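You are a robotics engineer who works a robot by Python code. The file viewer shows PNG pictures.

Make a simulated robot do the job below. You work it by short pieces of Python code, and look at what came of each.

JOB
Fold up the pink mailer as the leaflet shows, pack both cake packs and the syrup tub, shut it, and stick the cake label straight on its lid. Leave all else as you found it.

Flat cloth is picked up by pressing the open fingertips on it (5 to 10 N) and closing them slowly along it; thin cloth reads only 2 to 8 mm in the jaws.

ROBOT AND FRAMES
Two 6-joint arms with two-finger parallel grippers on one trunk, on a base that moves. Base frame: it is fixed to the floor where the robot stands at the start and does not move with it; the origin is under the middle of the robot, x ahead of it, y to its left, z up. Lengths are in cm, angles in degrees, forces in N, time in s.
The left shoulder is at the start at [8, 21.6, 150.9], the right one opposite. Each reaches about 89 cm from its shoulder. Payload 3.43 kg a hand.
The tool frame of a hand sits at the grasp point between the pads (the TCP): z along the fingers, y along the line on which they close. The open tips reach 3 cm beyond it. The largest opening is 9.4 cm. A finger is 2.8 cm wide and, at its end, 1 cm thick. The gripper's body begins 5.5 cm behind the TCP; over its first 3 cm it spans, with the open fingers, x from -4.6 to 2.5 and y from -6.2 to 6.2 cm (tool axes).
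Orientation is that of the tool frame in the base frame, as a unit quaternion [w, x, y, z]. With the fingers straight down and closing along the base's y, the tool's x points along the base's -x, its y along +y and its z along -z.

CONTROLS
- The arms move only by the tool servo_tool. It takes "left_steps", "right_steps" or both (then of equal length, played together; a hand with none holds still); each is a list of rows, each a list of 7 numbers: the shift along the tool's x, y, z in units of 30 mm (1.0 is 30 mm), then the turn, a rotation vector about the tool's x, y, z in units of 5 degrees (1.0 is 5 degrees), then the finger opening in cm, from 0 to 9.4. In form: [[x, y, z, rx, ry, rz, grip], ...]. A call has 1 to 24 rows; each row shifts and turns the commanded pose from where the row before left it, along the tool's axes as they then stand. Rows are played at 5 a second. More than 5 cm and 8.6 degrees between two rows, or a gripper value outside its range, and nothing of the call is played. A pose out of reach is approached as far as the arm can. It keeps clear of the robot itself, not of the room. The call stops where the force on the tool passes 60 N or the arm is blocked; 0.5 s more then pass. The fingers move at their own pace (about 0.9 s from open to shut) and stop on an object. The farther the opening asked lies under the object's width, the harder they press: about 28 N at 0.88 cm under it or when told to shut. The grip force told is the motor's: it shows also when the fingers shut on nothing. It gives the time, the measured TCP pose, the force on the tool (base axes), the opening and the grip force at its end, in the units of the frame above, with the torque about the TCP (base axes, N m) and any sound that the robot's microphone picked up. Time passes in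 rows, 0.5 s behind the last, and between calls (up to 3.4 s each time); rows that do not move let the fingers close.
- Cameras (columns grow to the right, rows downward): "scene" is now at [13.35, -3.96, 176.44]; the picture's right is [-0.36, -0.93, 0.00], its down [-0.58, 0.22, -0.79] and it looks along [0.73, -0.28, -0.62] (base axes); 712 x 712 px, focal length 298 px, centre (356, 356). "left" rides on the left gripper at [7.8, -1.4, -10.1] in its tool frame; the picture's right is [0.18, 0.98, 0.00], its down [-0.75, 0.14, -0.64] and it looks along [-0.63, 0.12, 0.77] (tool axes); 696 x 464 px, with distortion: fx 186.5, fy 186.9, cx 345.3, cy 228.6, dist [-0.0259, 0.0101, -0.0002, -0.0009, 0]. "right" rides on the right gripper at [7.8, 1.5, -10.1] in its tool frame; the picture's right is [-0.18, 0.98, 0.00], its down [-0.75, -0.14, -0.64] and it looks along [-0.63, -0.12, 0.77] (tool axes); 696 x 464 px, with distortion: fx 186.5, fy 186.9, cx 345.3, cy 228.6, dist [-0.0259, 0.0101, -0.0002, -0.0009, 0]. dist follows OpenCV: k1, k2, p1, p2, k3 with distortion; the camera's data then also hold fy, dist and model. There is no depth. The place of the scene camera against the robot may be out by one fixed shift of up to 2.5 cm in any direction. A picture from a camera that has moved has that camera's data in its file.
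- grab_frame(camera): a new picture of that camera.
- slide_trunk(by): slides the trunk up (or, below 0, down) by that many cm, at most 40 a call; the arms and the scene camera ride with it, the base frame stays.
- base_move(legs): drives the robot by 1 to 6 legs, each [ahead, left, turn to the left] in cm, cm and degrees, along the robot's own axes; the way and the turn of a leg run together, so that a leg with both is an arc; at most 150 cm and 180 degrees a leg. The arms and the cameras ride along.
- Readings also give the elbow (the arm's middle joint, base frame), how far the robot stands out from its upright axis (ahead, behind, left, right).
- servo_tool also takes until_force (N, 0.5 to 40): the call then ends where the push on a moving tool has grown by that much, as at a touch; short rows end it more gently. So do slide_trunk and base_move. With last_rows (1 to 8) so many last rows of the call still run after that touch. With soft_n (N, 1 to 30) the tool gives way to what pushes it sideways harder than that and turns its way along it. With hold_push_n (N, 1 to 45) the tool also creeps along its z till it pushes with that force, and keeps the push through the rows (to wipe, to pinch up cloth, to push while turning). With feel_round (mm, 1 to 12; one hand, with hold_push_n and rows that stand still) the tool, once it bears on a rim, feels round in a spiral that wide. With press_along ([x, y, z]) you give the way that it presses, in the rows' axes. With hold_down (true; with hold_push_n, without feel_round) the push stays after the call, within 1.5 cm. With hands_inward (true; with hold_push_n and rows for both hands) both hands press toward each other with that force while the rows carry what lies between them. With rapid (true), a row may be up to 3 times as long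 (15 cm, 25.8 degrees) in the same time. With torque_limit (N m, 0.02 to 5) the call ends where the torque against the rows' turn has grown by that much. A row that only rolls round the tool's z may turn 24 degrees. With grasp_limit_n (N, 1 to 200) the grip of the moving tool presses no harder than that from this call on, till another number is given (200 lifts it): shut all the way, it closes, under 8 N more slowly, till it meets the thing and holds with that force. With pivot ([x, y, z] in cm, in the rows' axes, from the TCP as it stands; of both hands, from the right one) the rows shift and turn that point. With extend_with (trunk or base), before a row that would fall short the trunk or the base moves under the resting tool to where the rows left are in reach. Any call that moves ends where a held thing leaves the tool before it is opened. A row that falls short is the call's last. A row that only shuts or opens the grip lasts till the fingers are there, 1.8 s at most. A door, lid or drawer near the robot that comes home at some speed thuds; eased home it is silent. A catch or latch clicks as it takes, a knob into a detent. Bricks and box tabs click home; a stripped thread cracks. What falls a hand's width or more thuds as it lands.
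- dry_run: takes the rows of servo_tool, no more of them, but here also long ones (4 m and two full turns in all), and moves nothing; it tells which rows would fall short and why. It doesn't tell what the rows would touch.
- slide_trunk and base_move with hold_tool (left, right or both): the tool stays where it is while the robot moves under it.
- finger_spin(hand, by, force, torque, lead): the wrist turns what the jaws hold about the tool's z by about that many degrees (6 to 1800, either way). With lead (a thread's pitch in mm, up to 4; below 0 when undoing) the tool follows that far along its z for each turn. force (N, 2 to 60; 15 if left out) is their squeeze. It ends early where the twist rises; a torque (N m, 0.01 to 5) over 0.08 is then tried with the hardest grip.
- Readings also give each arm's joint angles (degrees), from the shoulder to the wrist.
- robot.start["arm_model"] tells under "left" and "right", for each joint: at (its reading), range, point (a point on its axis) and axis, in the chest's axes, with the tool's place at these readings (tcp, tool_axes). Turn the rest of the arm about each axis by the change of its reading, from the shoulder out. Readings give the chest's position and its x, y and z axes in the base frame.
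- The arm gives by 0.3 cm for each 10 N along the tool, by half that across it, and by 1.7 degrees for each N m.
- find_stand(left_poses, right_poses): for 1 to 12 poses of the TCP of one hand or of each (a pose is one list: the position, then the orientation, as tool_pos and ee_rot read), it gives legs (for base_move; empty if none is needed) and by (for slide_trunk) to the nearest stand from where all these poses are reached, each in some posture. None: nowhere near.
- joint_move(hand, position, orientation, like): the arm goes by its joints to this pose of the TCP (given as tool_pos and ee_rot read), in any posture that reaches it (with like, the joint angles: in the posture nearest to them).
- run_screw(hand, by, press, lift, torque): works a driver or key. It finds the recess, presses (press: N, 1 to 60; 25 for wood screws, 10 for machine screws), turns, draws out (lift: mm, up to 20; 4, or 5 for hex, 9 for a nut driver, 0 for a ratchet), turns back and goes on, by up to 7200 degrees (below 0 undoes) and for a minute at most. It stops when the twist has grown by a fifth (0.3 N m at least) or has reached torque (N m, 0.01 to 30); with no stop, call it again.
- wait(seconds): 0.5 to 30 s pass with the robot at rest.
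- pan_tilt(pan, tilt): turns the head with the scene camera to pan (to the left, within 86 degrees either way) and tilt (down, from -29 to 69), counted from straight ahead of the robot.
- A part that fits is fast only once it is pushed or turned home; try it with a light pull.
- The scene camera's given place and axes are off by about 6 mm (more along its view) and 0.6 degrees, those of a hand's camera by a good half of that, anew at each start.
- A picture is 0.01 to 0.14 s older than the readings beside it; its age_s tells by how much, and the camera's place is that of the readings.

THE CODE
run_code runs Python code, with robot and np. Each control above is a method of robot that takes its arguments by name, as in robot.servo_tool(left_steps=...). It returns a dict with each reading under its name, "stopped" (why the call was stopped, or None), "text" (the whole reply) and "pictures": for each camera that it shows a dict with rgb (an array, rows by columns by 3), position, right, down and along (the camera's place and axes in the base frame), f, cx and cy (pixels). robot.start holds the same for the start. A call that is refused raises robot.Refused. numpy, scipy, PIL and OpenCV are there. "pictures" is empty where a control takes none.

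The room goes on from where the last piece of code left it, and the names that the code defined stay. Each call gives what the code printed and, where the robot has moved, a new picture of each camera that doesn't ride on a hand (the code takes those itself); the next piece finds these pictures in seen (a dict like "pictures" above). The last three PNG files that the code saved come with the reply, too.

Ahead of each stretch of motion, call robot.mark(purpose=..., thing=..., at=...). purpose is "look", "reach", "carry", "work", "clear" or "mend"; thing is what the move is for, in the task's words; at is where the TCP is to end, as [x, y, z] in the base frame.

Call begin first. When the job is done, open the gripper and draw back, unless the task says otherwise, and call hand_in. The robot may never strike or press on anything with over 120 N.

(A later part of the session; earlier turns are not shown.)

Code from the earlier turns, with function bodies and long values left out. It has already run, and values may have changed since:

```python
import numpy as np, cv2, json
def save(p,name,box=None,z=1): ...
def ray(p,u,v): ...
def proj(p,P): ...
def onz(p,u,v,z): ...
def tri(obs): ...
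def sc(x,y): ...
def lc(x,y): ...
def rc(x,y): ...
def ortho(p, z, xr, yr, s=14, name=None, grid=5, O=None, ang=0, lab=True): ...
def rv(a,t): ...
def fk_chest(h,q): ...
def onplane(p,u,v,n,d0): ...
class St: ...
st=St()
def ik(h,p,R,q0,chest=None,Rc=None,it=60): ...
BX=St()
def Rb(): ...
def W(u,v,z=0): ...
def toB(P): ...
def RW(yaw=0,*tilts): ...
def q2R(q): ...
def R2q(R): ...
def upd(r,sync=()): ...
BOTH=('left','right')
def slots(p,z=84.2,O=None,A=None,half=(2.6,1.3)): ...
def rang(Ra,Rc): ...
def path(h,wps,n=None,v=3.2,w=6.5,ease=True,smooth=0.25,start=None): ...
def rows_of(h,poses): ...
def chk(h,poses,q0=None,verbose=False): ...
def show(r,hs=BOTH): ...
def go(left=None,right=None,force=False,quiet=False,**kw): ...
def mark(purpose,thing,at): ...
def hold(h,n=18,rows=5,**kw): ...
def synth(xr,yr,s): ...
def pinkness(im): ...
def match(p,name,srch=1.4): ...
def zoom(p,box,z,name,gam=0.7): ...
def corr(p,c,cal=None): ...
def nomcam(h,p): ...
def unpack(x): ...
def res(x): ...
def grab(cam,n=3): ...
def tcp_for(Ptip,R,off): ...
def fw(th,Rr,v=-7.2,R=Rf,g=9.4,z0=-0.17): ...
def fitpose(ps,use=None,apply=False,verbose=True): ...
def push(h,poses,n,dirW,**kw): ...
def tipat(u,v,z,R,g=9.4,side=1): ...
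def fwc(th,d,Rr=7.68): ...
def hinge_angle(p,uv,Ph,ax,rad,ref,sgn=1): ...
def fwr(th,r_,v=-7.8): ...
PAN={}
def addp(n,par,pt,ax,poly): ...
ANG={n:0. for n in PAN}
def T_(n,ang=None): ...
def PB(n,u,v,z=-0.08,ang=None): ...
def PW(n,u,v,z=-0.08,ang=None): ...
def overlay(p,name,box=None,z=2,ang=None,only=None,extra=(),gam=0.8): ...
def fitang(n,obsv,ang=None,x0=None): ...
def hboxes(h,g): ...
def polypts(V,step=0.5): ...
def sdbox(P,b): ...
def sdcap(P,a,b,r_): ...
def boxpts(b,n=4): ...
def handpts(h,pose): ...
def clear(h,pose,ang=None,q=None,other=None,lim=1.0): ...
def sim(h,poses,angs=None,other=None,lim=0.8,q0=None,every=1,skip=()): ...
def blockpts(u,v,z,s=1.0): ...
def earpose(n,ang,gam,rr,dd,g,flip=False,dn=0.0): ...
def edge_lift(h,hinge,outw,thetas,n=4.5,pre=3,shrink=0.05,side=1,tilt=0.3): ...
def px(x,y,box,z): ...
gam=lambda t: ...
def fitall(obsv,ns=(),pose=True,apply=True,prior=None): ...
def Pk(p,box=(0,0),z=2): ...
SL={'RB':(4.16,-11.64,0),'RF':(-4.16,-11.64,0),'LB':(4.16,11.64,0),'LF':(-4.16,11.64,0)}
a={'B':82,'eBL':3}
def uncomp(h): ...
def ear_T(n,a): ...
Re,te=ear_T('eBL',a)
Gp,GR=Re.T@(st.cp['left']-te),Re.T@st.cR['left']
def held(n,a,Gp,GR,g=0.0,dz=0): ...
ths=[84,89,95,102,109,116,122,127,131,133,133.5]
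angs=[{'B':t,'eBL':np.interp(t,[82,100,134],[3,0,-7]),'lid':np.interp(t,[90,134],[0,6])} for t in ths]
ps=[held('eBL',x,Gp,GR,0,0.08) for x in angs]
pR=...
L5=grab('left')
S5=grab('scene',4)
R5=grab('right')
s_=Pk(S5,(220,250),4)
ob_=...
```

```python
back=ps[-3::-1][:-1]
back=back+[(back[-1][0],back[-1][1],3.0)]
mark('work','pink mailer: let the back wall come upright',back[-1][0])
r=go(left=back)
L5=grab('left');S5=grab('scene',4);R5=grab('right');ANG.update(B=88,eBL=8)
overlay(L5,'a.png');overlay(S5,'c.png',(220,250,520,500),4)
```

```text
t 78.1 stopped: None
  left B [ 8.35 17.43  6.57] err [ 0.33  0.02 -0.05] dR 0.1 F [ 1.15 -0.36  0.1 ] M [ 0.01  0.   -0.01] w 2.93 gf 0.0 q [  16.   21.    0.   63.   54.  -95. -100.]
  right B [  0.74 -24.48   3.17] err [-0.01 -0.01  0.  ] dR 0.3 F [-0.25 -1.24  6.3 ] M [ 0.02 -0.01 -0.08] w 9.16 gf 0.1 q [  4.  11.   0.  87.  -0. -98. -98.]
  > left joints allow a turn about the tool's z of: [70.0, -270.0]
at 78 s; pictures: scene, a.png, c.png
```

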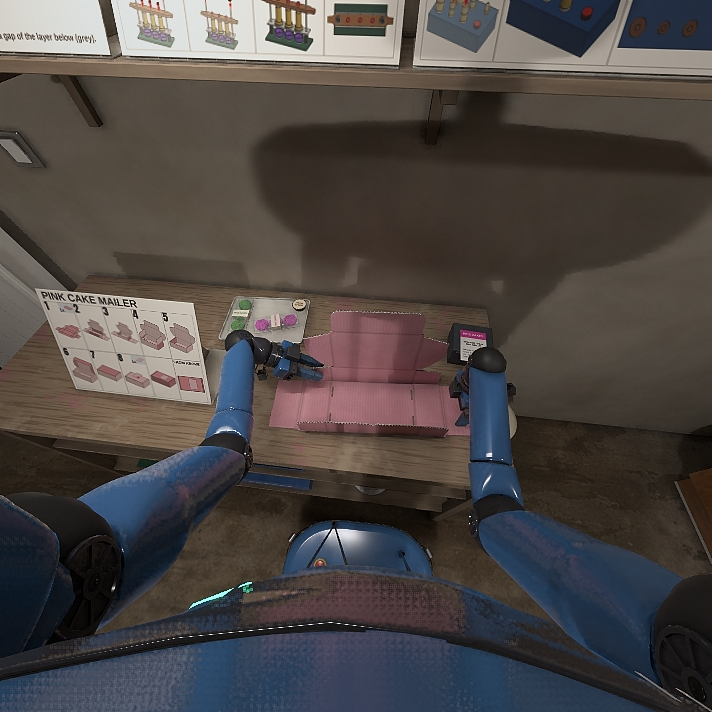

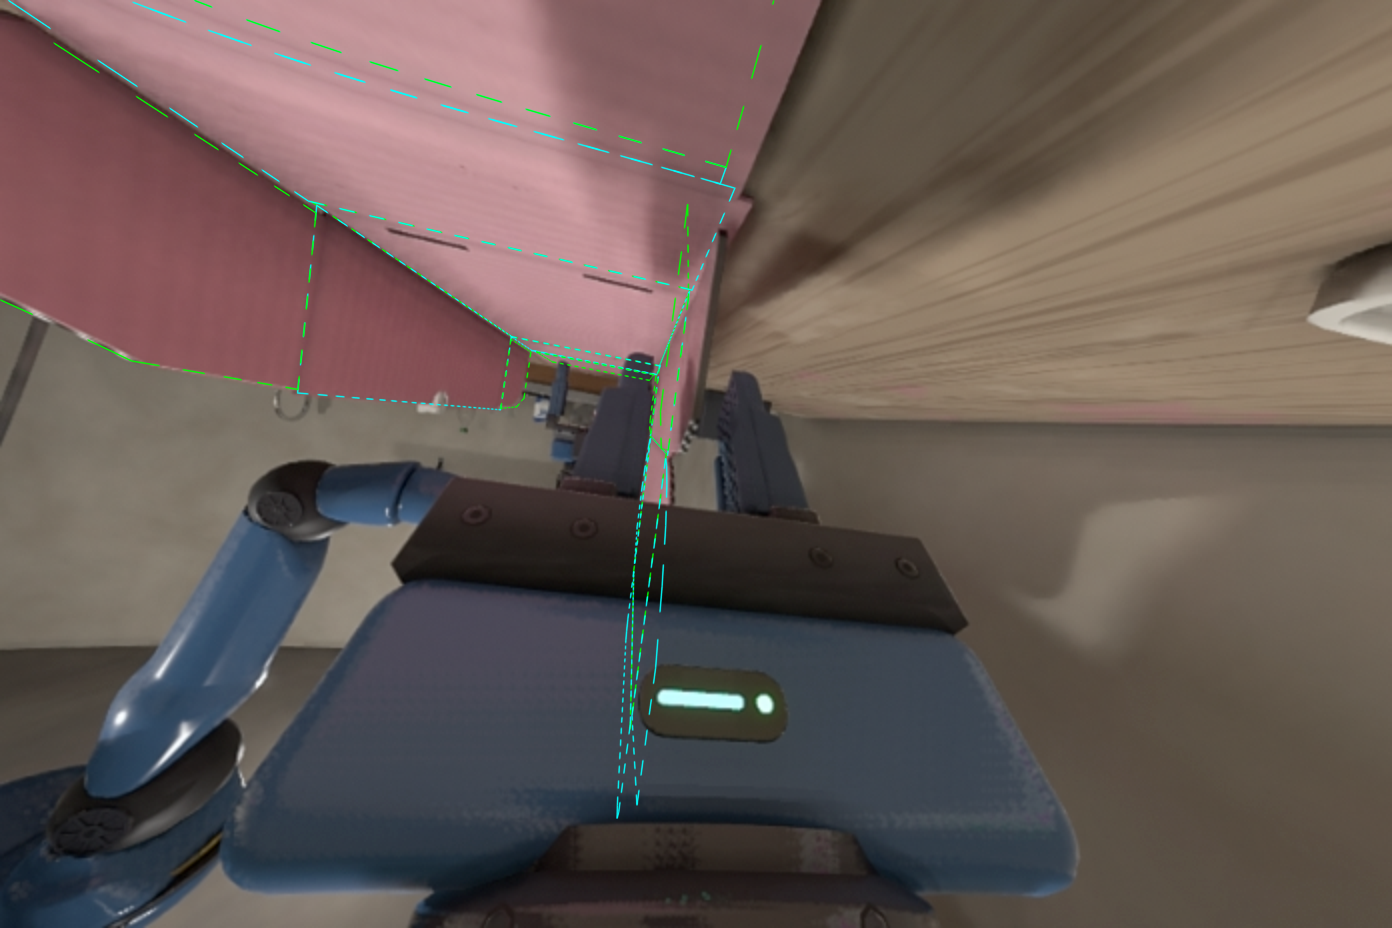

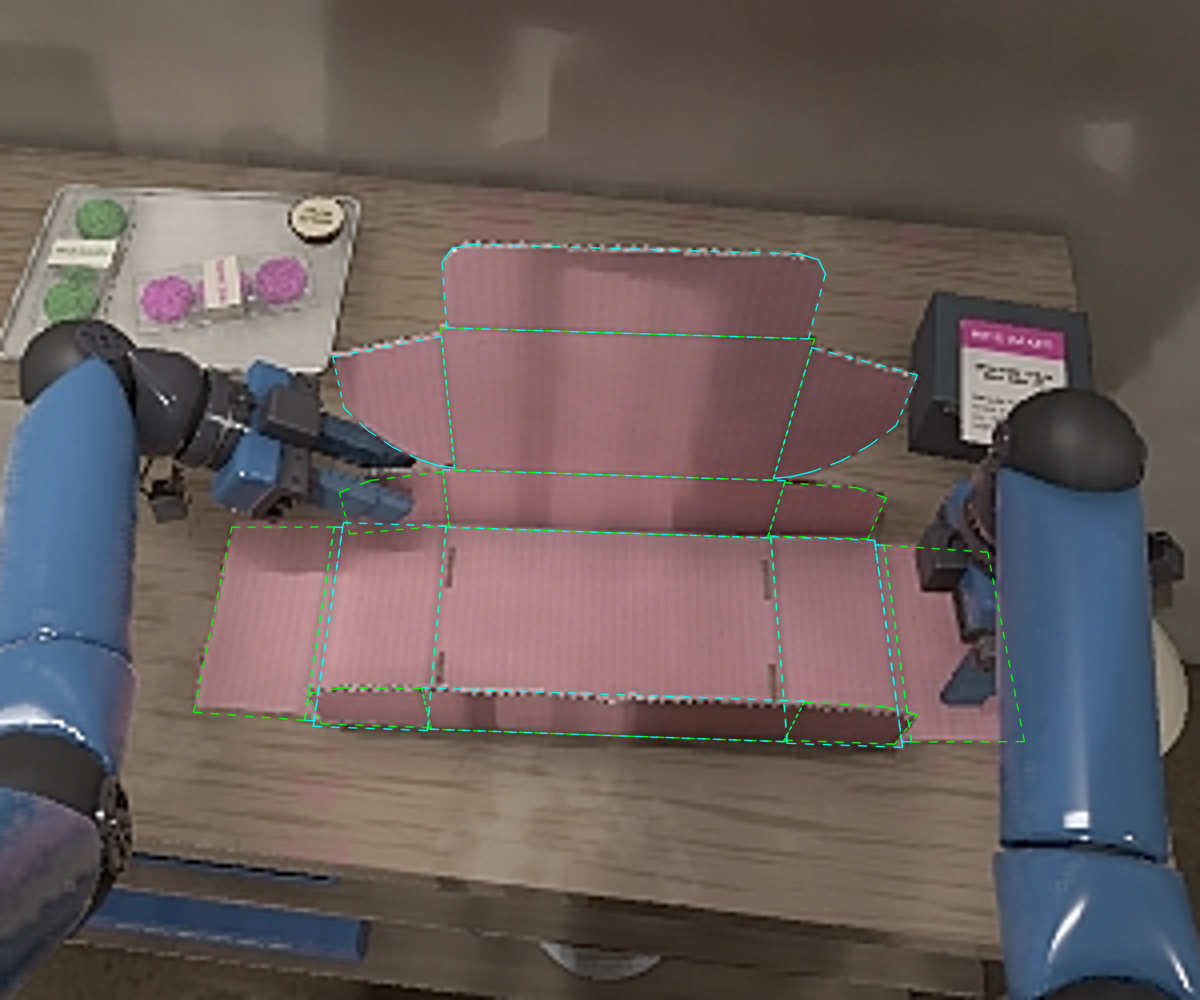

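```python
ANG.update(eBL=0)
def inpoly(n,Q,m=0.0):
    V=PAN[n][3][:,:2].astype(np.float32); return np.array([cv2.pointPolygonTest(V,(float(a),float(b)),True)>=-m for a,b in Q])
def touchpose(h,n,ang,R,g,ref,parts=('tip+','fin+'),side=-1,gap=0.1,anchor=None):
    """put the finger against panel n (side -1: its outer face), the anchor (tool coords) over the flat point ref"""
    Rp,tp=ear_T(n,ang); B=hboxes(h,g); Pt=np.concatenate([np.stack(np.meshgrid(np.linspace(*B[k][0],5),np.linspace(*B[k][1],3),np.linspace(*B[k][2],12)),-1).reshape(-1,3) for k in parts])
    if anchor is None: anchor=np.array([0,np.mean([B[k][1].mean() for k in parts if k[:3]=='tip']),3.])
    p=Rp@[ref[0],ref[1],-0.08]+tp-R@anchor
    Q=(Pt@R.T+p-tp)@Rp; ok=inpoly(n,Q[:,:2]); d=side*(Q[ok,2]+0.08)
    return (p+Rp[:,2]*side*(gap-d.min()),R,g)
def earpath(h,n,phis,Rfun,g,parts,rho=6.0,z=4.3,base=None):
    su=1 if n[1]=='B' else -1; sv=1 if n[2]=='L' else -1; angs=[{**(base or {}),n:f} for f in phis]
    return [touchpose(h,n,a,Rfun(a[n]),g,(su*(7.85+z),sv*(12+rho)),parts) for a in angs],angs
print(st.R['left'].T@Rb())
Rl=lambda f: RW(-90,('u',-np.interp(f,[0,60],[47,30])))
phis=[2,10,22,36,50,64,78,92,105,117,127,134,137]
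ps,angs=earpath('left','eBL',phis,Rl,2.9,('tip+','fin+'),rho=5.9)
pre=path('left',[ps[0]],n=3,ease=False)
sim('left',pre[:-1]+ps,[{}]*2+angs,skip=('tip+/eBL','fin+/eBL'));
```

```text
[[-0.04  0.57 -0.82]
 [ 1.    0.05 -0.02]
 [ 0.03 -0.82 -0.57]]
0 [ 7.5 18.3  6.5] q [  16   20   65   51  -97 -100] dq2  {}
1 [ 7.  19.2  6.4] q [  17   20   68   48  -98 -100] dq2  {}
2 [ 6.5 20.1  6.3] q [  17   19   70   45  -99 -101] dq2  {}
3 [ 5.8 20.   6.4] q [  17   17   73   43 -100  -99] dq3  {}
4 [ 4.8 19.8  6.5] q [  16   15   79   40 -101  -97] dq5  {}
5 [ 3.6 19.3  6.7] q [  14   12   84   37 -102  -95] dq5  {}
6 [ 2.4 18.4  6.9] q [  11   10   89   33 -102  -92] dq4  {}
7 [ 1.4 17.4  7. ] q [   9    8   93   31 -102  -89] dq3  {}
8 [ 0.6 16.1  7. ] q [   7    7   94   31 -102  -88] dq1  {}
9 [ 0.1 14.6  7. ] q [   5    6   96   31 -101  -86] dq2  {}
10 [ 0.  13.3  7. ] q [   3    6   96   30 -100  -84] dq1  {}
11 [ 0.2 12.1  7. ] q [  1   6  95  30 -99 -83] dq1  {}
12 [ 0.6 11.   7. ] q [  0   7  95  30 -98 -81] dq1  {}
13 [ 0.9 10.3  7. ] q [ -1   7  94  30 -97 -81] dq0  {}
14 [ 1.1 10.   7. ] q [ -1   8  93  30 -97 -81] dq0  {}
at 78 s; pictures: none, as the robot has not moved
```

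```python
mark('work','pink mailer: fold the back left ear in',ps[-1][0])
r=hold('right',26,4,quiet=True)
upd(st.r,('left',))
pre=path('left',[ps[0]],n=3,ease=False)
r=go(left=pre[:-1]+ps)
L5=grab('left');S5=grab('scene',4);ANG.update(eBL=137)
overlay(L5,'a.png');overlay(S5,'c.png',(220,250,520,500),4)
```

```text
t 82.3 stopped: stopped in row 13 (right hand): the force on the tool passed its limit at 110 N (the readings are from after the stop); the commanded pose is now the measured one
  left B [ 0.65 13.62  7.46] err [0. 0. 0.] dR 0.0 F [ 0.85  1.31 -0.1 ] M [ 0.04 -0.01  0.01] w 2.96 gf 0.1 q [  4.   5.   0.  97.  32. -99. -83.]
  right B [  1.28 -25.14   3.1 ] err [ 0.54 -0.66 -0.05] dR 0.1 F [ 0.36 -0.46  6.  ] M [0.06 0.23 0.02] w 9.16 gf 0.0 q [  4.  12.   0.  86.  -0. -98. -99.]
  > left joints allow a turn about the tool's z of: [90.0, -250.0]
  > the right wrist leant on something, up to 25 N
  > stops so far: 1, the hardest at 110 N
  > stopped in row 13 (right hand): the force on the tool passed its limit at 110 N (the readings are from after the stop); the commanded pose is now the measured one
at 82 s; hardest force stop 110 N; pictures: scene, a.png, c.png
```

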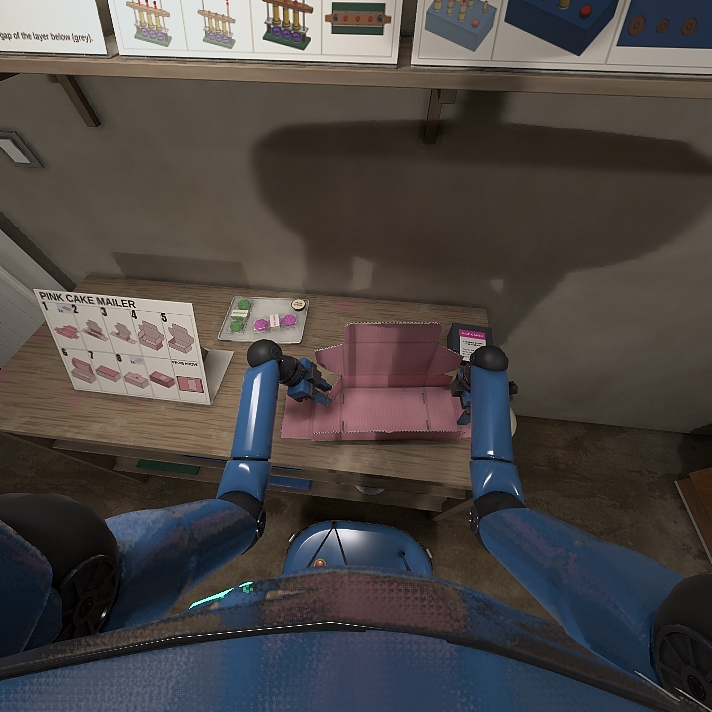

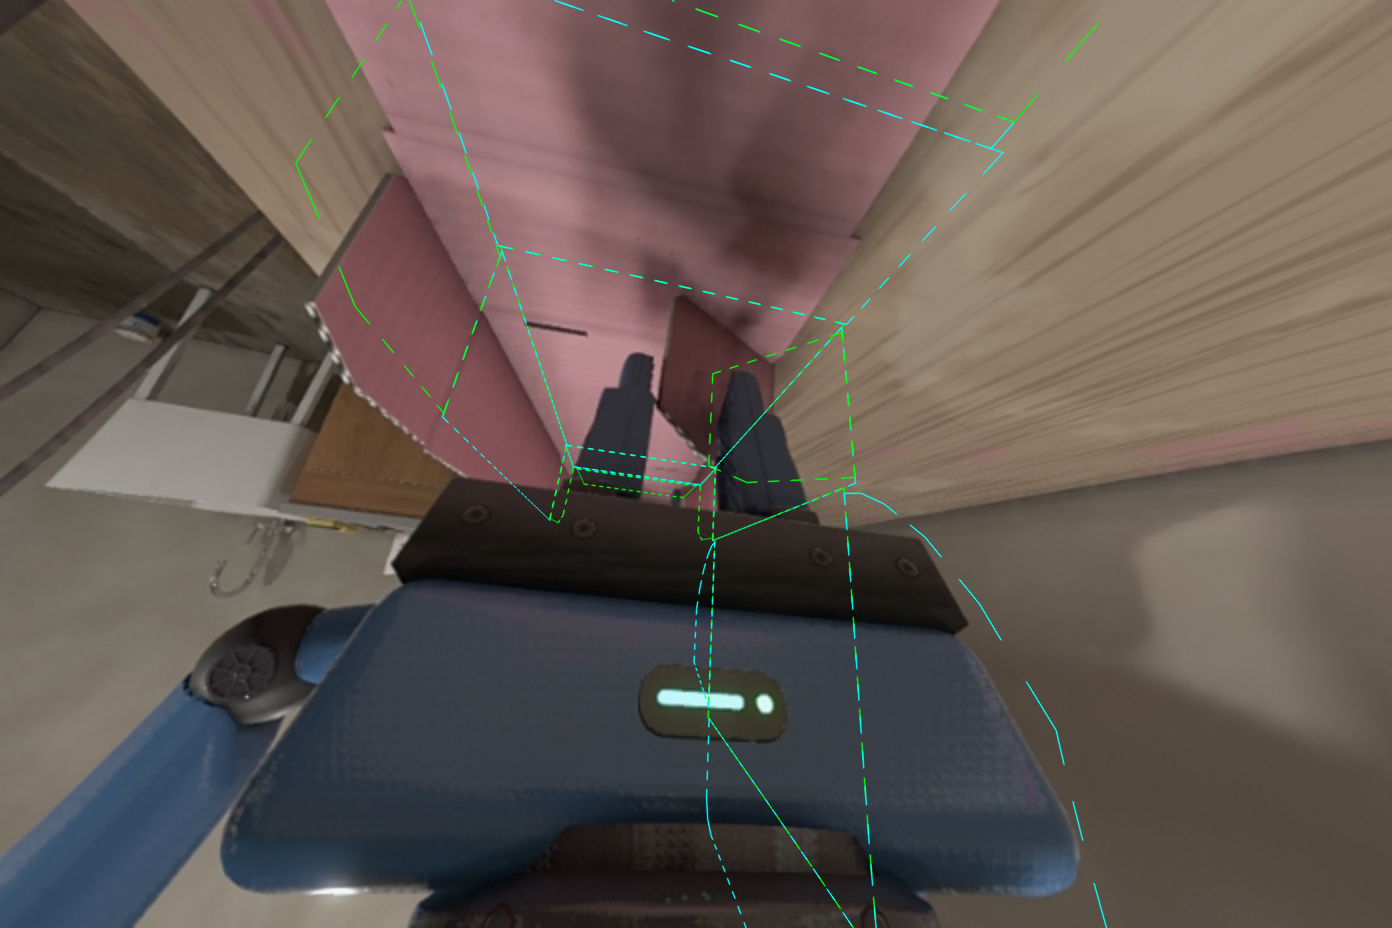

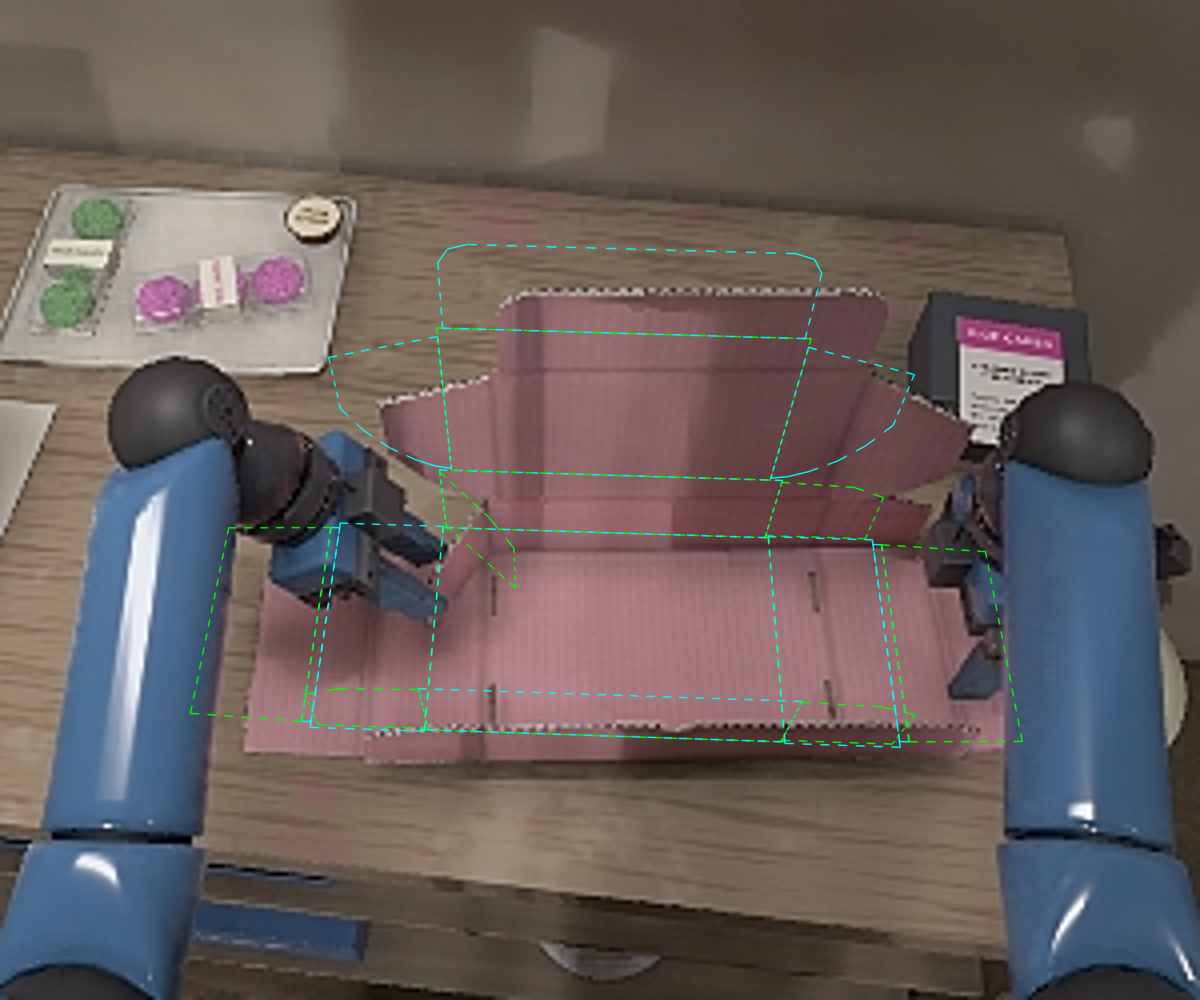

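```python
R5=grab('right',4)
s_=Pk(S5,(220,250),4);l_=Pk(L5)
ob_=[s_(244,751,'IL',(-7.25,28.4)),s_(366,762,'OL',(-7.95,20.05)),s_(493,596,'base',SL['LB']),s_(814,592,'base',SL['RB']),s_(492,703,'base',SL['LF']),s_(829,698,'base',SL['RF']),l_(556,329,'base',SL['LF']),l_(860,238,'OL',(7.95,20.05)),l_(384,129,'OL',(-7.95,20.05)),
s_(690,292,'T',((38.1,-11),(38.1,11))),s_(690,369,'lid',((31,-11),(31,11))),s_(379,404,'wL',(27.9,18.05)),s_(600,728,'F',((-15.6,-12),(-15.6,12))),s_(690,499,'B',((15.7,-11),(15.7,11))),l_(680,294,'eBL',(8.3,19.45)),l_(312,305,'eFL',(-13.9,19.45))]
ANG.update(eBL=60,B=90)
fitall(ob_,['B','lid','T','F','eBL','eFL'],prior={'lid':3,'T':3,'eFL':3})
print(BX.O,BX.A)
overlay(S5,'c.png',(220,250,560,500),4);overlay(R5,'b.png');overlay(L5,'a.png')
for h in BOTH: print(h,toB(st.p[h]),clear(h,(st.p[h],st.R[h],st.w[h]),q=st.q[h],lim=1.5))
```

```text
pose [-1.3  -3.83  2.66] {'B': 90.5, 'lid': 1.0, 'T': -0.6, 'F': 84.7, 'eBL': 55.9, 'eFL': 0.7} res [-0.4 -0.1 -0.1  0.2 -0.5  0.   0.2 -0.6  0.1  0.   0.1 -0.  -0.6 -0.4
 -0.2 -1.  -0.3 -0.3  1.2  0.2 -1.1 -0.5  0.2 -0.4  0.9 -0.9 -0.1  0.1
  0.2  0.6 -0.   0.4 -0.1 -0.8 -1.5  0.9 -0.9  0.1  0.8 -1.4]
[ 51.8  -18.53  85.2 ] -4.3320275204301355
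left [ 2.76 17.34  7.46] {'tip+/eBL': np.float64(0.19), 'fin+/eBL': np.float64(1.47), 'tip-/eBL': np.float64(0.25), 'body/wL': np.float64(0.49)}
right [  1.6  -21.41   3.1 ] {'tip-/eBR': np.float64(0.88), 'fin-/eBR': np.float64(0.61), 'body/wR': np.float64(1.02), 'tip+/OR': np.float64(0.09), 'tip-/OR': np.float64(0.11), 'tip+/SR': np.float64(0.09), 'tip-/SR': np.float64(0.1), 'tip+/IR': np.float64(0.1), 'tip-/IR': np.float64(0.1), 'tip+/table': np.float64(0.29), 'tip-/table': np.float64(0.29)}
at 82 s; pictures: c.png, b.png, a.png
```

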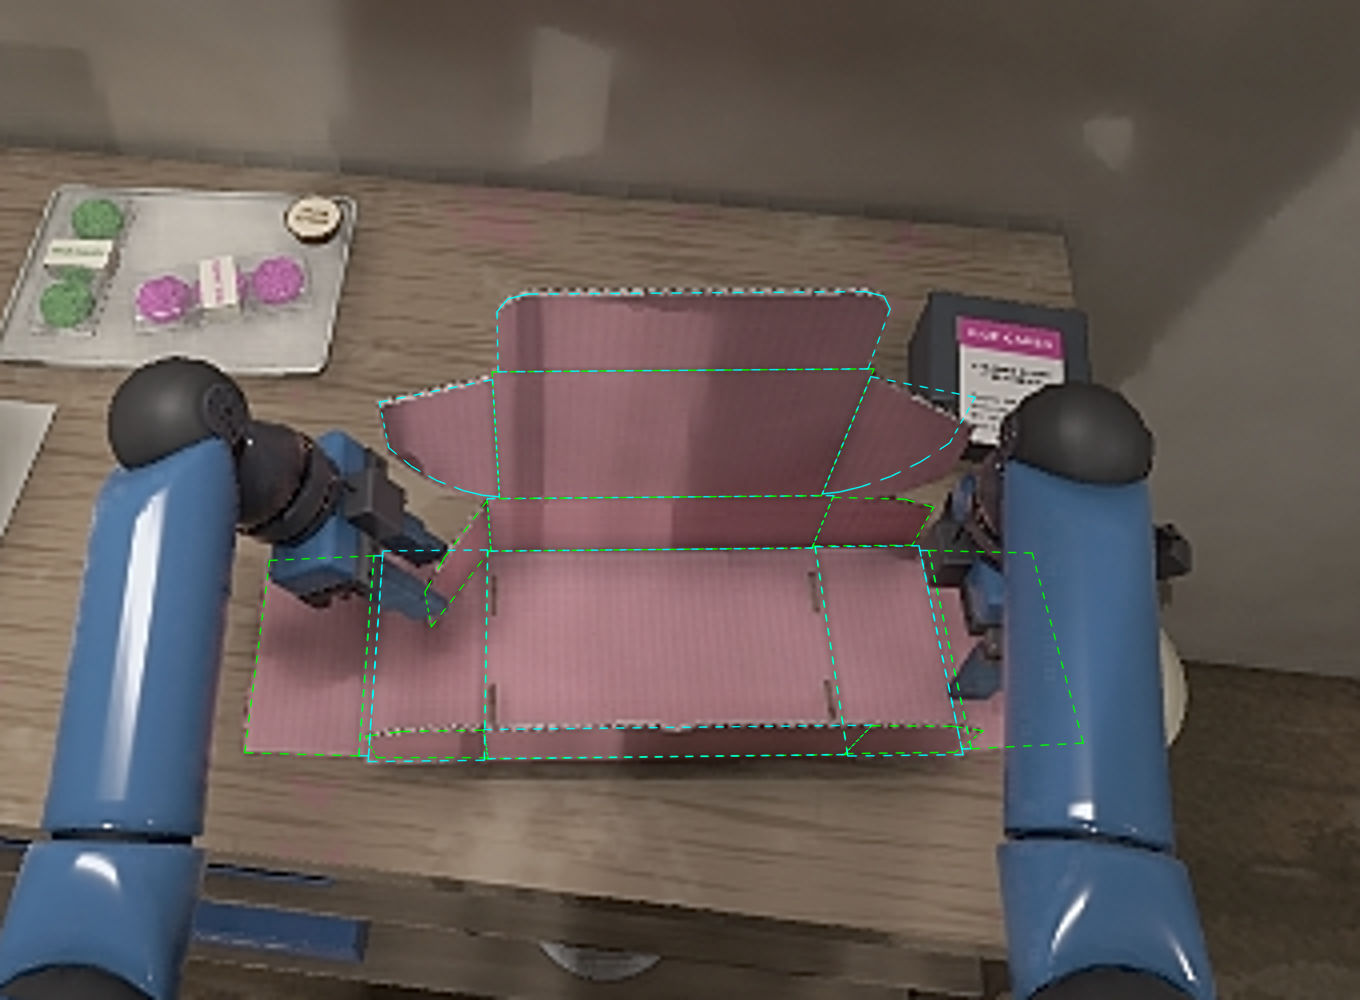

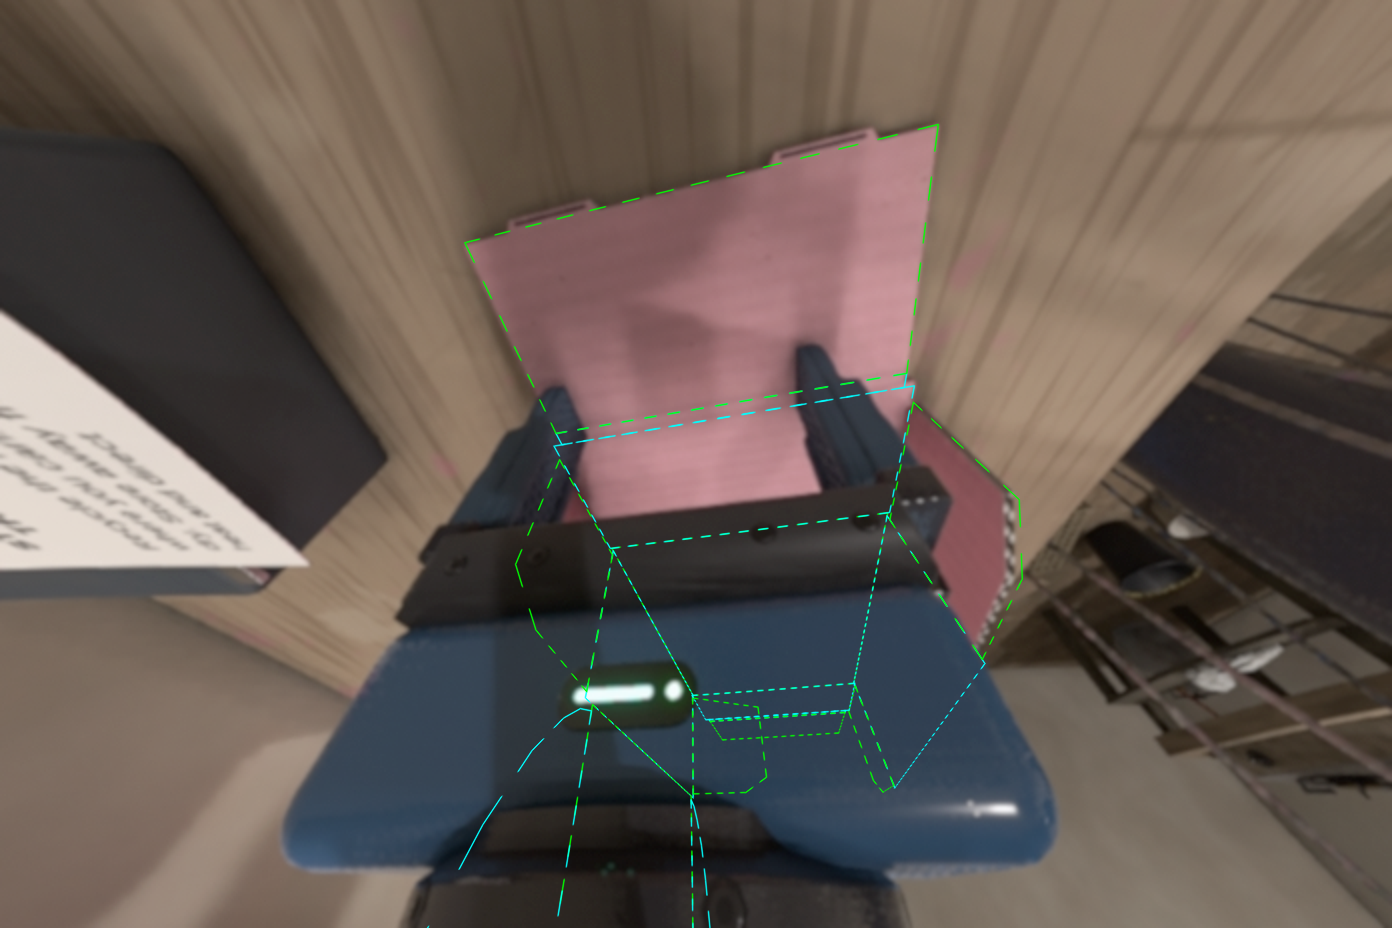

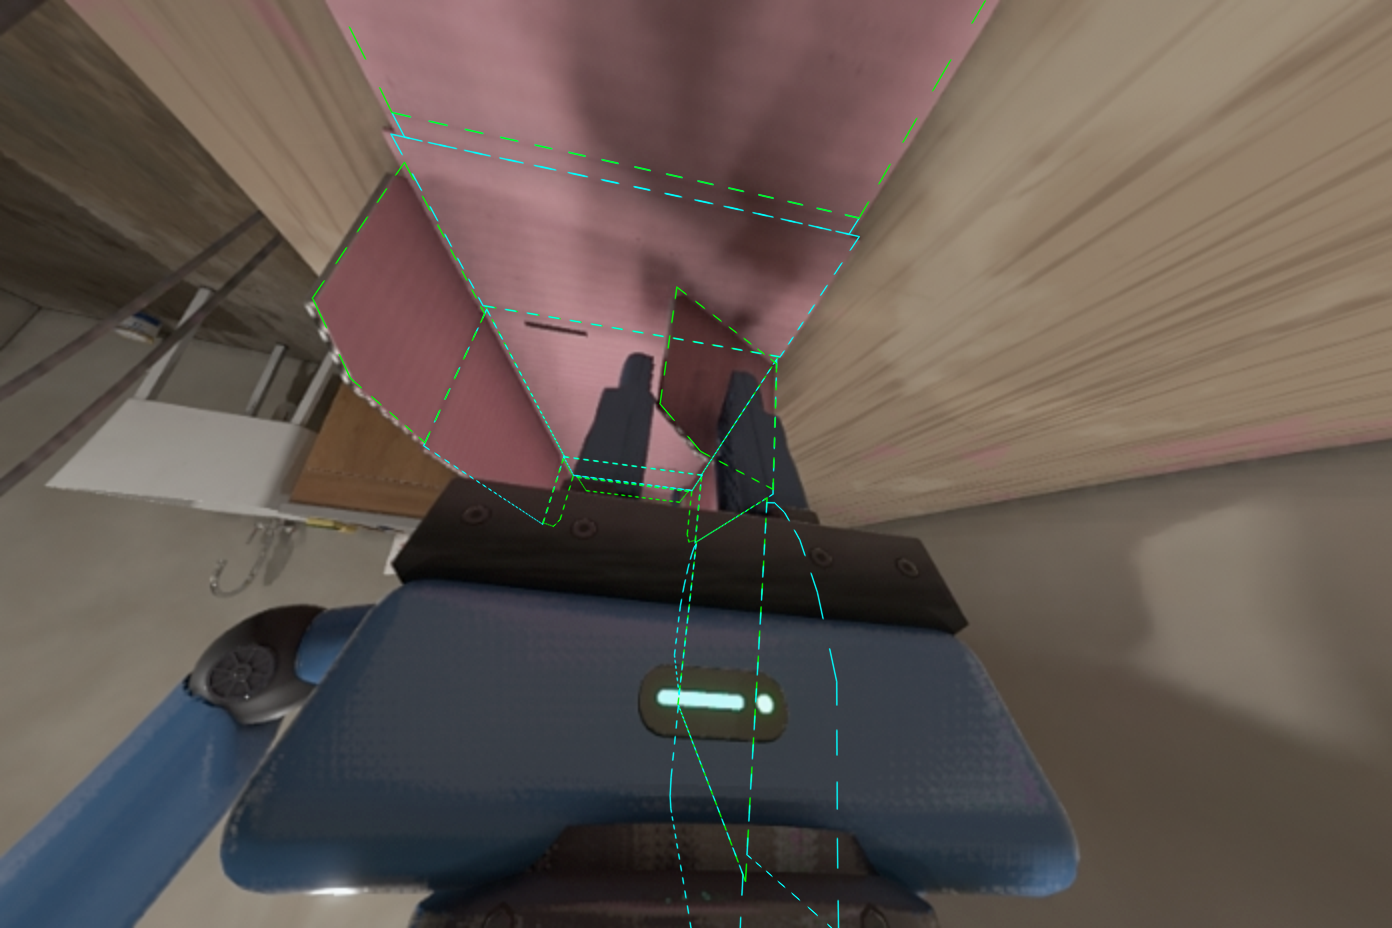

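```python
print(fitang('wR',[(S5,(220+968/4,250+427/4),(27.9,-18.05))],x0=[20]))
ANG['wR']=24
upd(st.r,BOTH); uncomp('right')
pR=path('right',[(W(0.2,-21.6,4.2),RW(90),8.0),(W(-1.6,-19.5,4.3),RW(90),7.2),(W(-1.5,-5,4.3),RW(90),7.6),(W(-1.0,-2.5,3.25),RW(90),8.0)],n=13,smooth=0.2)
g=5.5
Rl=lambda f: RW(-90,('u',-30))
phis=[56,66,78,92,105,117,127,134,137]
ps,angs=earpath('left','eBL',phis,Rl,g,('tip+','fin+'),rho=5.9,z=4.0)
pL=path('left',[ps[0]],n=4)
sim('right',pR,other=pL[-1],every=2);sim('left',pL+ps,[{}]*4+angs,other=pR[-1],skip=('tip+/eBL','fin+/eBL'),lim=1.2);
```

```text
(array([19.]), array([-0.18, -0.42,  0.09]))
0 [  1.2 -21.4   3.2] q [  4  11  87   0 -98 -99] dq0  {'fin-/eBR': 0.78, 'flange/wR': 0.3, 'tip+/OR': 0.16, 'tip-/OR': 0.18, 'tip+/SR': 0.16, 'tip-/SR': 0.16, 'tip+/IR': 0.16, 'tip-/IR': 0.16, 'tip+/table': 0.36, 'tip-/table': 0.36}
2 [ -1.1 -20.1   4.3] q [   3    7   94    0 -101  -99] dq3  {'body/wR': 0.42}
4 [ -1.6 -16.2   4.3] q [  -3    6   96    0 -102  -93] dq2  {}
6 [ -1.5 -12.2   4.3] q [  -8    6   96    0 -102  -88] dq2  {}
8 [-1.5 -8.2  4.3] q [ -14    6   95    0 -102  -82] dq2  {}
10 [-1.4 -4.3  4. ] q [ -20    8   93    0 -101  -76] dq2  {}
12 [-1.  -2.5  3.2] q [-22   9  90   0 -99 -74] dq0  {'tip+/base': 0.25, 'tip-/base': 0.25, 'tip+/table': 0.45, 'tip-/table': 0.45}
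0 [ 2.4 17.4  7.3] q [  5   5  97  32 -99 -83] dq0  {'tip-/eBL': 0.72, 'body/wL': 0.6}
1 [ 1.6 17.6  7. ] q [  5   4  98  31 -99 -83] dq1  {'body/wL': 1.1}
2 [ 0.8 17.9  6.6] q [  5   2  99  31 -99 -83] dq1  {}
3 [ 0.5 17.9  6.5] q [  5   2 100  30 -99 -83] dq0  {}
4 [ 0.5 17.9  6.5] q [  5   2 100  30 -99 -83] dq0  {}
5 [-0.2 17.2  6.5] q [  3   1 101  30 -99 -82] dq1  {}
6 [-0.9 16.1  6.5] q [  2   0 102  30 -98 -80] dq1  {}
7 [-1.4 14.6  6.5] q [ -1  -1 102  30 -97 -78] dq2  {}
8 [-1.5 13.3  6.5] q [ -3   0 102  30 -96 -77] dq2  {}
9 [-1.3 12.1  6.5] q [ -5   0 102  30 -95 -75] dq1  {}
10 [-0.9 11.   6.5] q [ -6   1 101  29 -94 -74] dq1  {}
11 [-0.6 10.3  6.5] q [ -7   2 100  29 -93 -73] dq0  {}
12 [-0.4 10.1  6.5] q [ -8   2  99  29 -93 -73] dq0  {}
at 82 s; pictures: none, as the robot has not moved
```

```python
mark('mend','pink mailer: hold the base panel at its middle',pR[-1][0])
r=go(pL,pR)
r=hold('right',16,3,quiet=True)
mark('work','pink mailer: fold the back left ear in',ps[-1][0])
r=go(left=ps[1:],until_force=7)
L5=grab('left');S5=grab('scene',4);ANG.update(eBL=137)
overlay(L5,'a.png');overlay(S5,'c.png',(220,250,560,500),4)
```

```text
t 85.5 stopped: None
  left B [ 0.43 18.    6.56] err [-0.03  0.07  0.08] dR 0.2 F [0.08 0.21 0.9 ] M [-0.05 -0.02  0.01] w 5.47 gf 0.5 q [  4.   2.   0. 100.  30. -99. -83.]
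  right B [-1.41 -2.31  3.27] err [-0.41  0.19  0.02] dR 0.5 F [0.49 0.14 0.3 ] M [ 0.01  0.02 -0.02] w 8.01 gf 0.1 q [-22.   9.   0.  90.  -0. -99. -74.]
  > left joints allow a turn about the tool's z of: [90.0, -250.0]
  > right joints allow a turn about the tool's z of: [240.0, -90.0]
  > stops so far: 1, the hardest at 110 N
t 90.5 stopped: None
  left B [-0.64 10.15  6.73] err [-0.27  0.1   0.26] dR 0.3 F [-1.    2.63  1.6 ] M [ 0.   -0.01  0.02] w 5.43 gf 0.1 q [ -8.   2.   0. 100.  29. -93. -72.]
  right B [-1.34 -2.3   3.02] err [0. 0. 0.] dR 0.0 F [-2.82 -1.22 15.4 ] M [0.08 0.23 0.  ] w 8.01 gf 0.0 q [-22.   9.   0.  90.  -0. -99. -74.]
  > left joints allow a turn about the tool's z of: [100.0, -240.0]
  > stops so far: 1, the hardest at 110 N
at 91 s; pictures: scene, a.png, c.png
```

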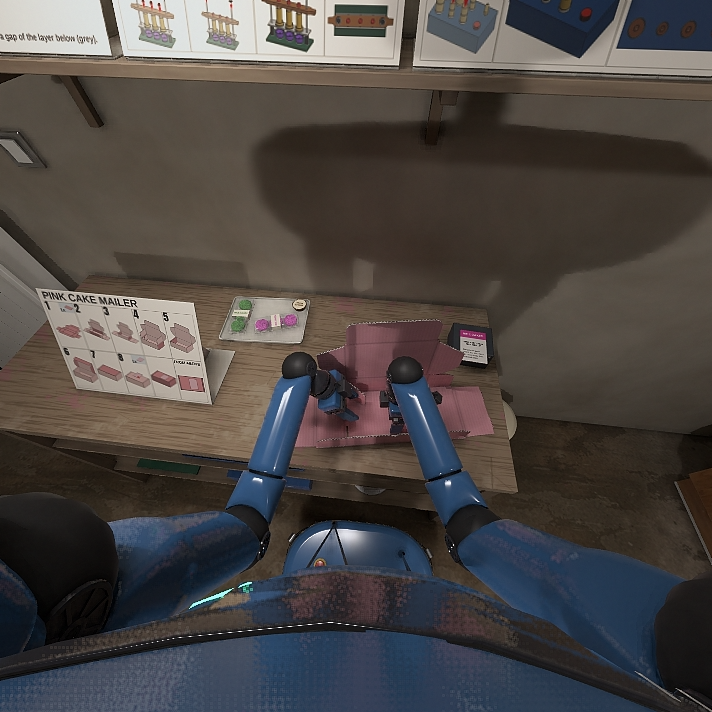

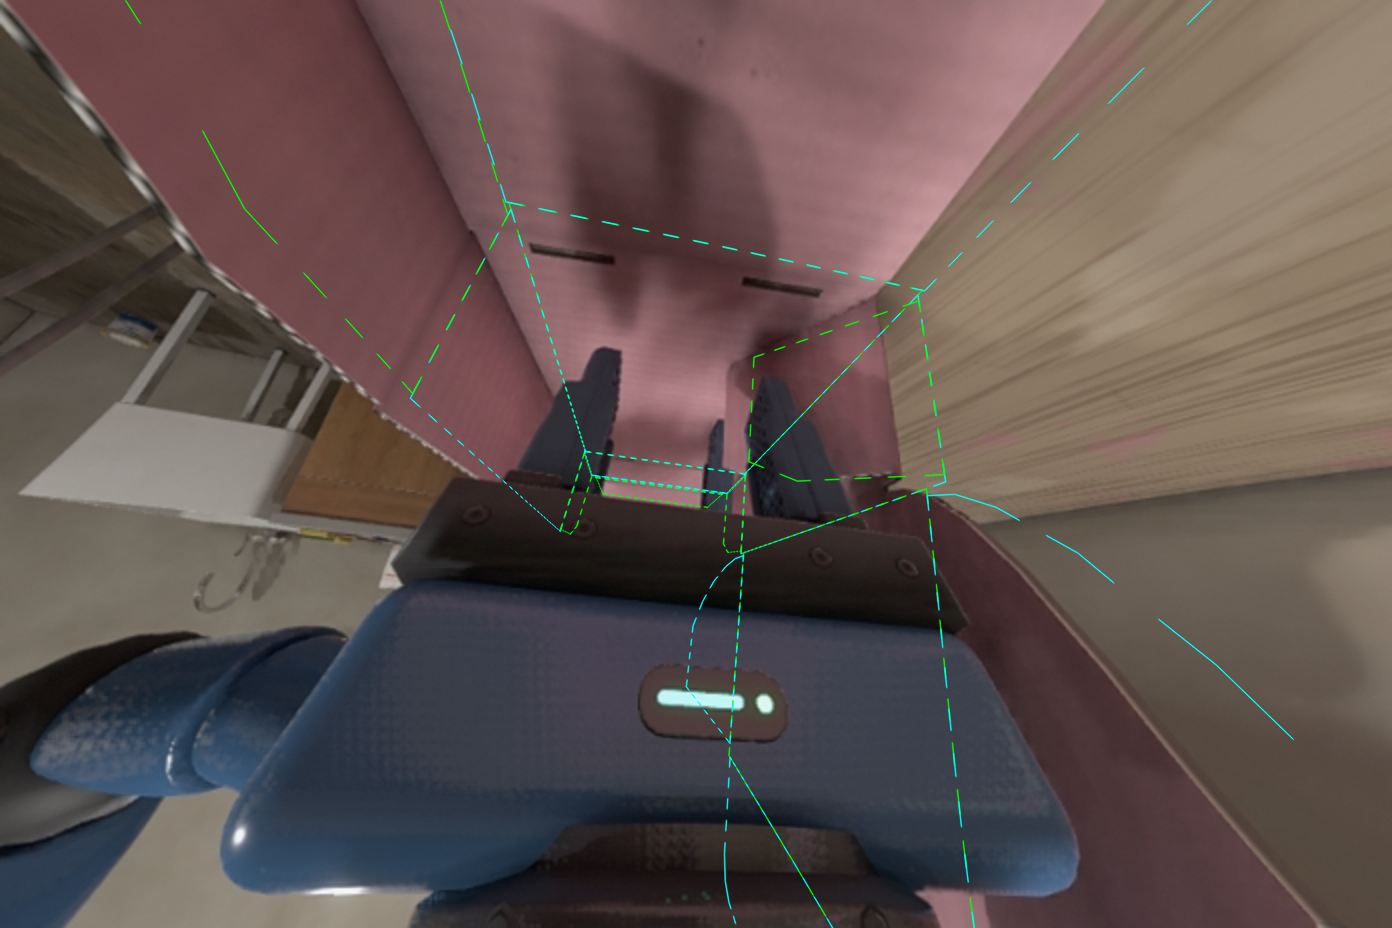

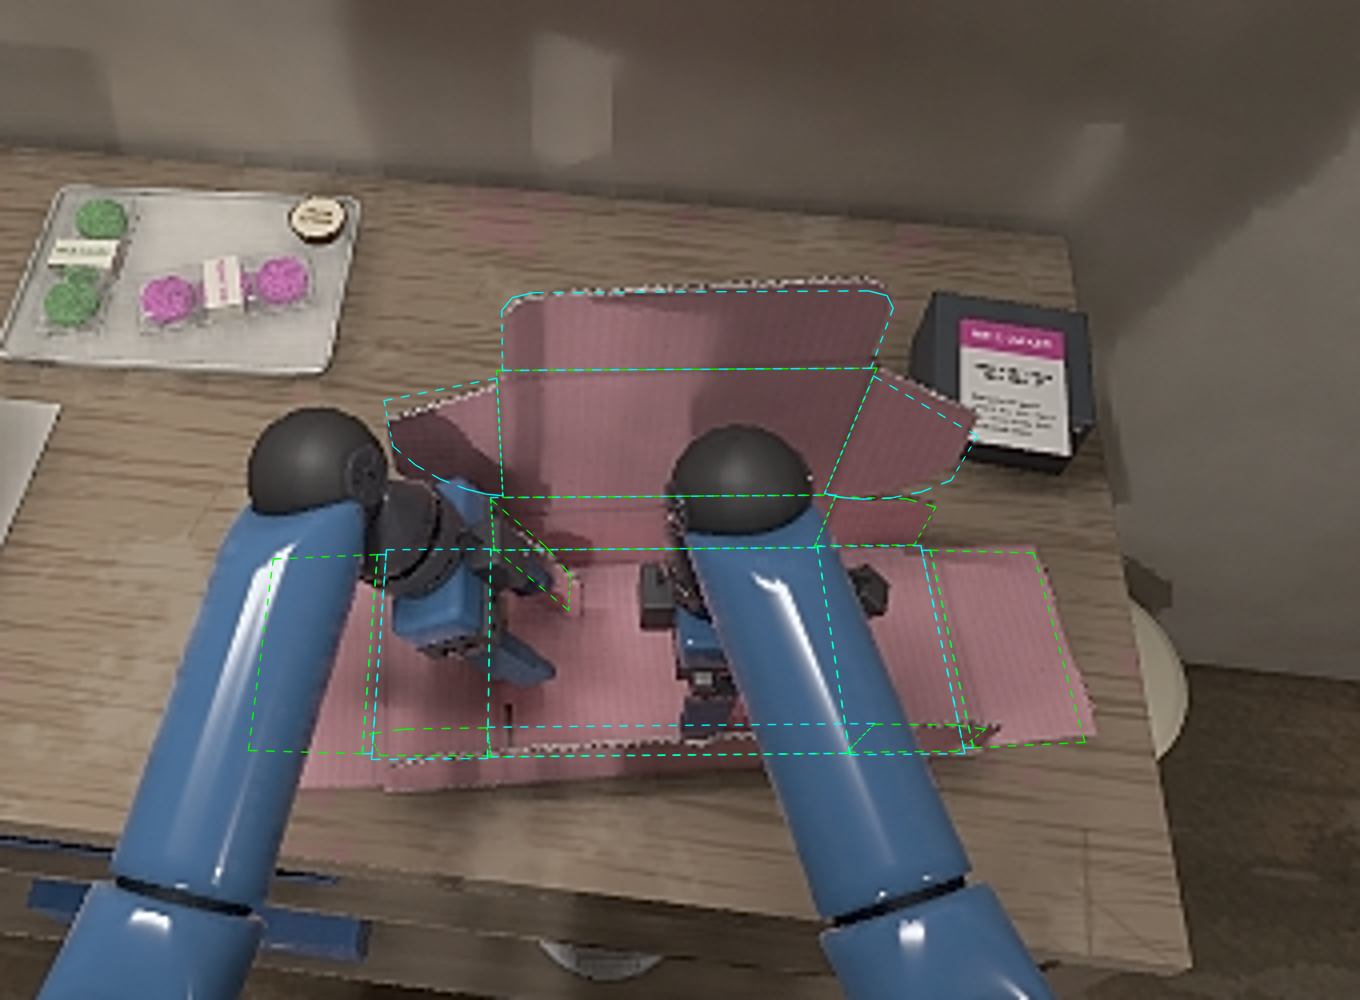

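```python
R5=grab('right',4)
s_=Pk(S5,(220,250),4);l_=Pk(L5)
ob_=[s_(387,791,'OL',(-7.95,20.05)),s_(1097,735,'IR',(-7.25,-28.4)),s_(1035,545,'IR',(7.25,-28.4)),l_(572,254,'base',SL['LF']),l_(781,287,'base',SL['LB']),
s_(690,287,'T',((38.1,-11),(38.1,11))),s_(690,368,'lid',((31,-11),(31,11))),s_(388,417,'wL',(27.9,18.05)),s_(600,745,'F',((-15.6,-12),(-15.6,12))),l_(372,403,'F',(-15.6,12)),l_(732,366,'eBL',(8.3,19.45)),l_(901,476,'B',(15.5,12)),s_(977,413,'wR',(27.9,-18.05))]
fitall(ob_,['B','lid','T','F','eBL','wR'],prior={'lid':3,'T':3})
print(BX.O,BX.A)
overlay(S5,'c.png',(220,250,560,500),4);overlay(R5,'b.png');overlay(L5,'a.png')
for h in BOTH: print(h,toB(st.p[h]),clear(h,(st.p[h],st.R[h],st.w[h]),q=st.q[h],lim=1.5))
```

```text
pose [-1.03 -0.67  3.23] {'B': 88.3, 'lid': 0.4, 'T': -0.5, 'F': 84.9, 'eBL': 140.9, 'wR': 18.0} res [ 0.1  0.2  0.   0.4 -0.1  0.2 -0.2  0.2 -0.2  0.3  0.2 -0.4  0.2  0.6
 -0.5 -0.   0.2  0.3  0.5  0.3  0.5  0.2 -0.6  1.1 -0.4 -0.5  0.7 -0.3
  0.3 -1.1 -0.3 -1.   0.3]
[ 50.73 -19.13  85.2 ] -1.097598656033718
left [ 1.   10.79  6.73] {'tip+/eBL': np.float64(0.3), 'fin+/eBL': np.float64(0.45), 'body/wL': np.float64(1.41)}
right [-0.41 -1.61  3.02] {'tip+/base': np.float64(0.01), 'tip-/base': np.float64(0.02), 'tip+/table': np.float64(0.21), 'tip-/table': np.float64(0.21)}
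at 91 s; pictures: c.png, b.png, a.png
```

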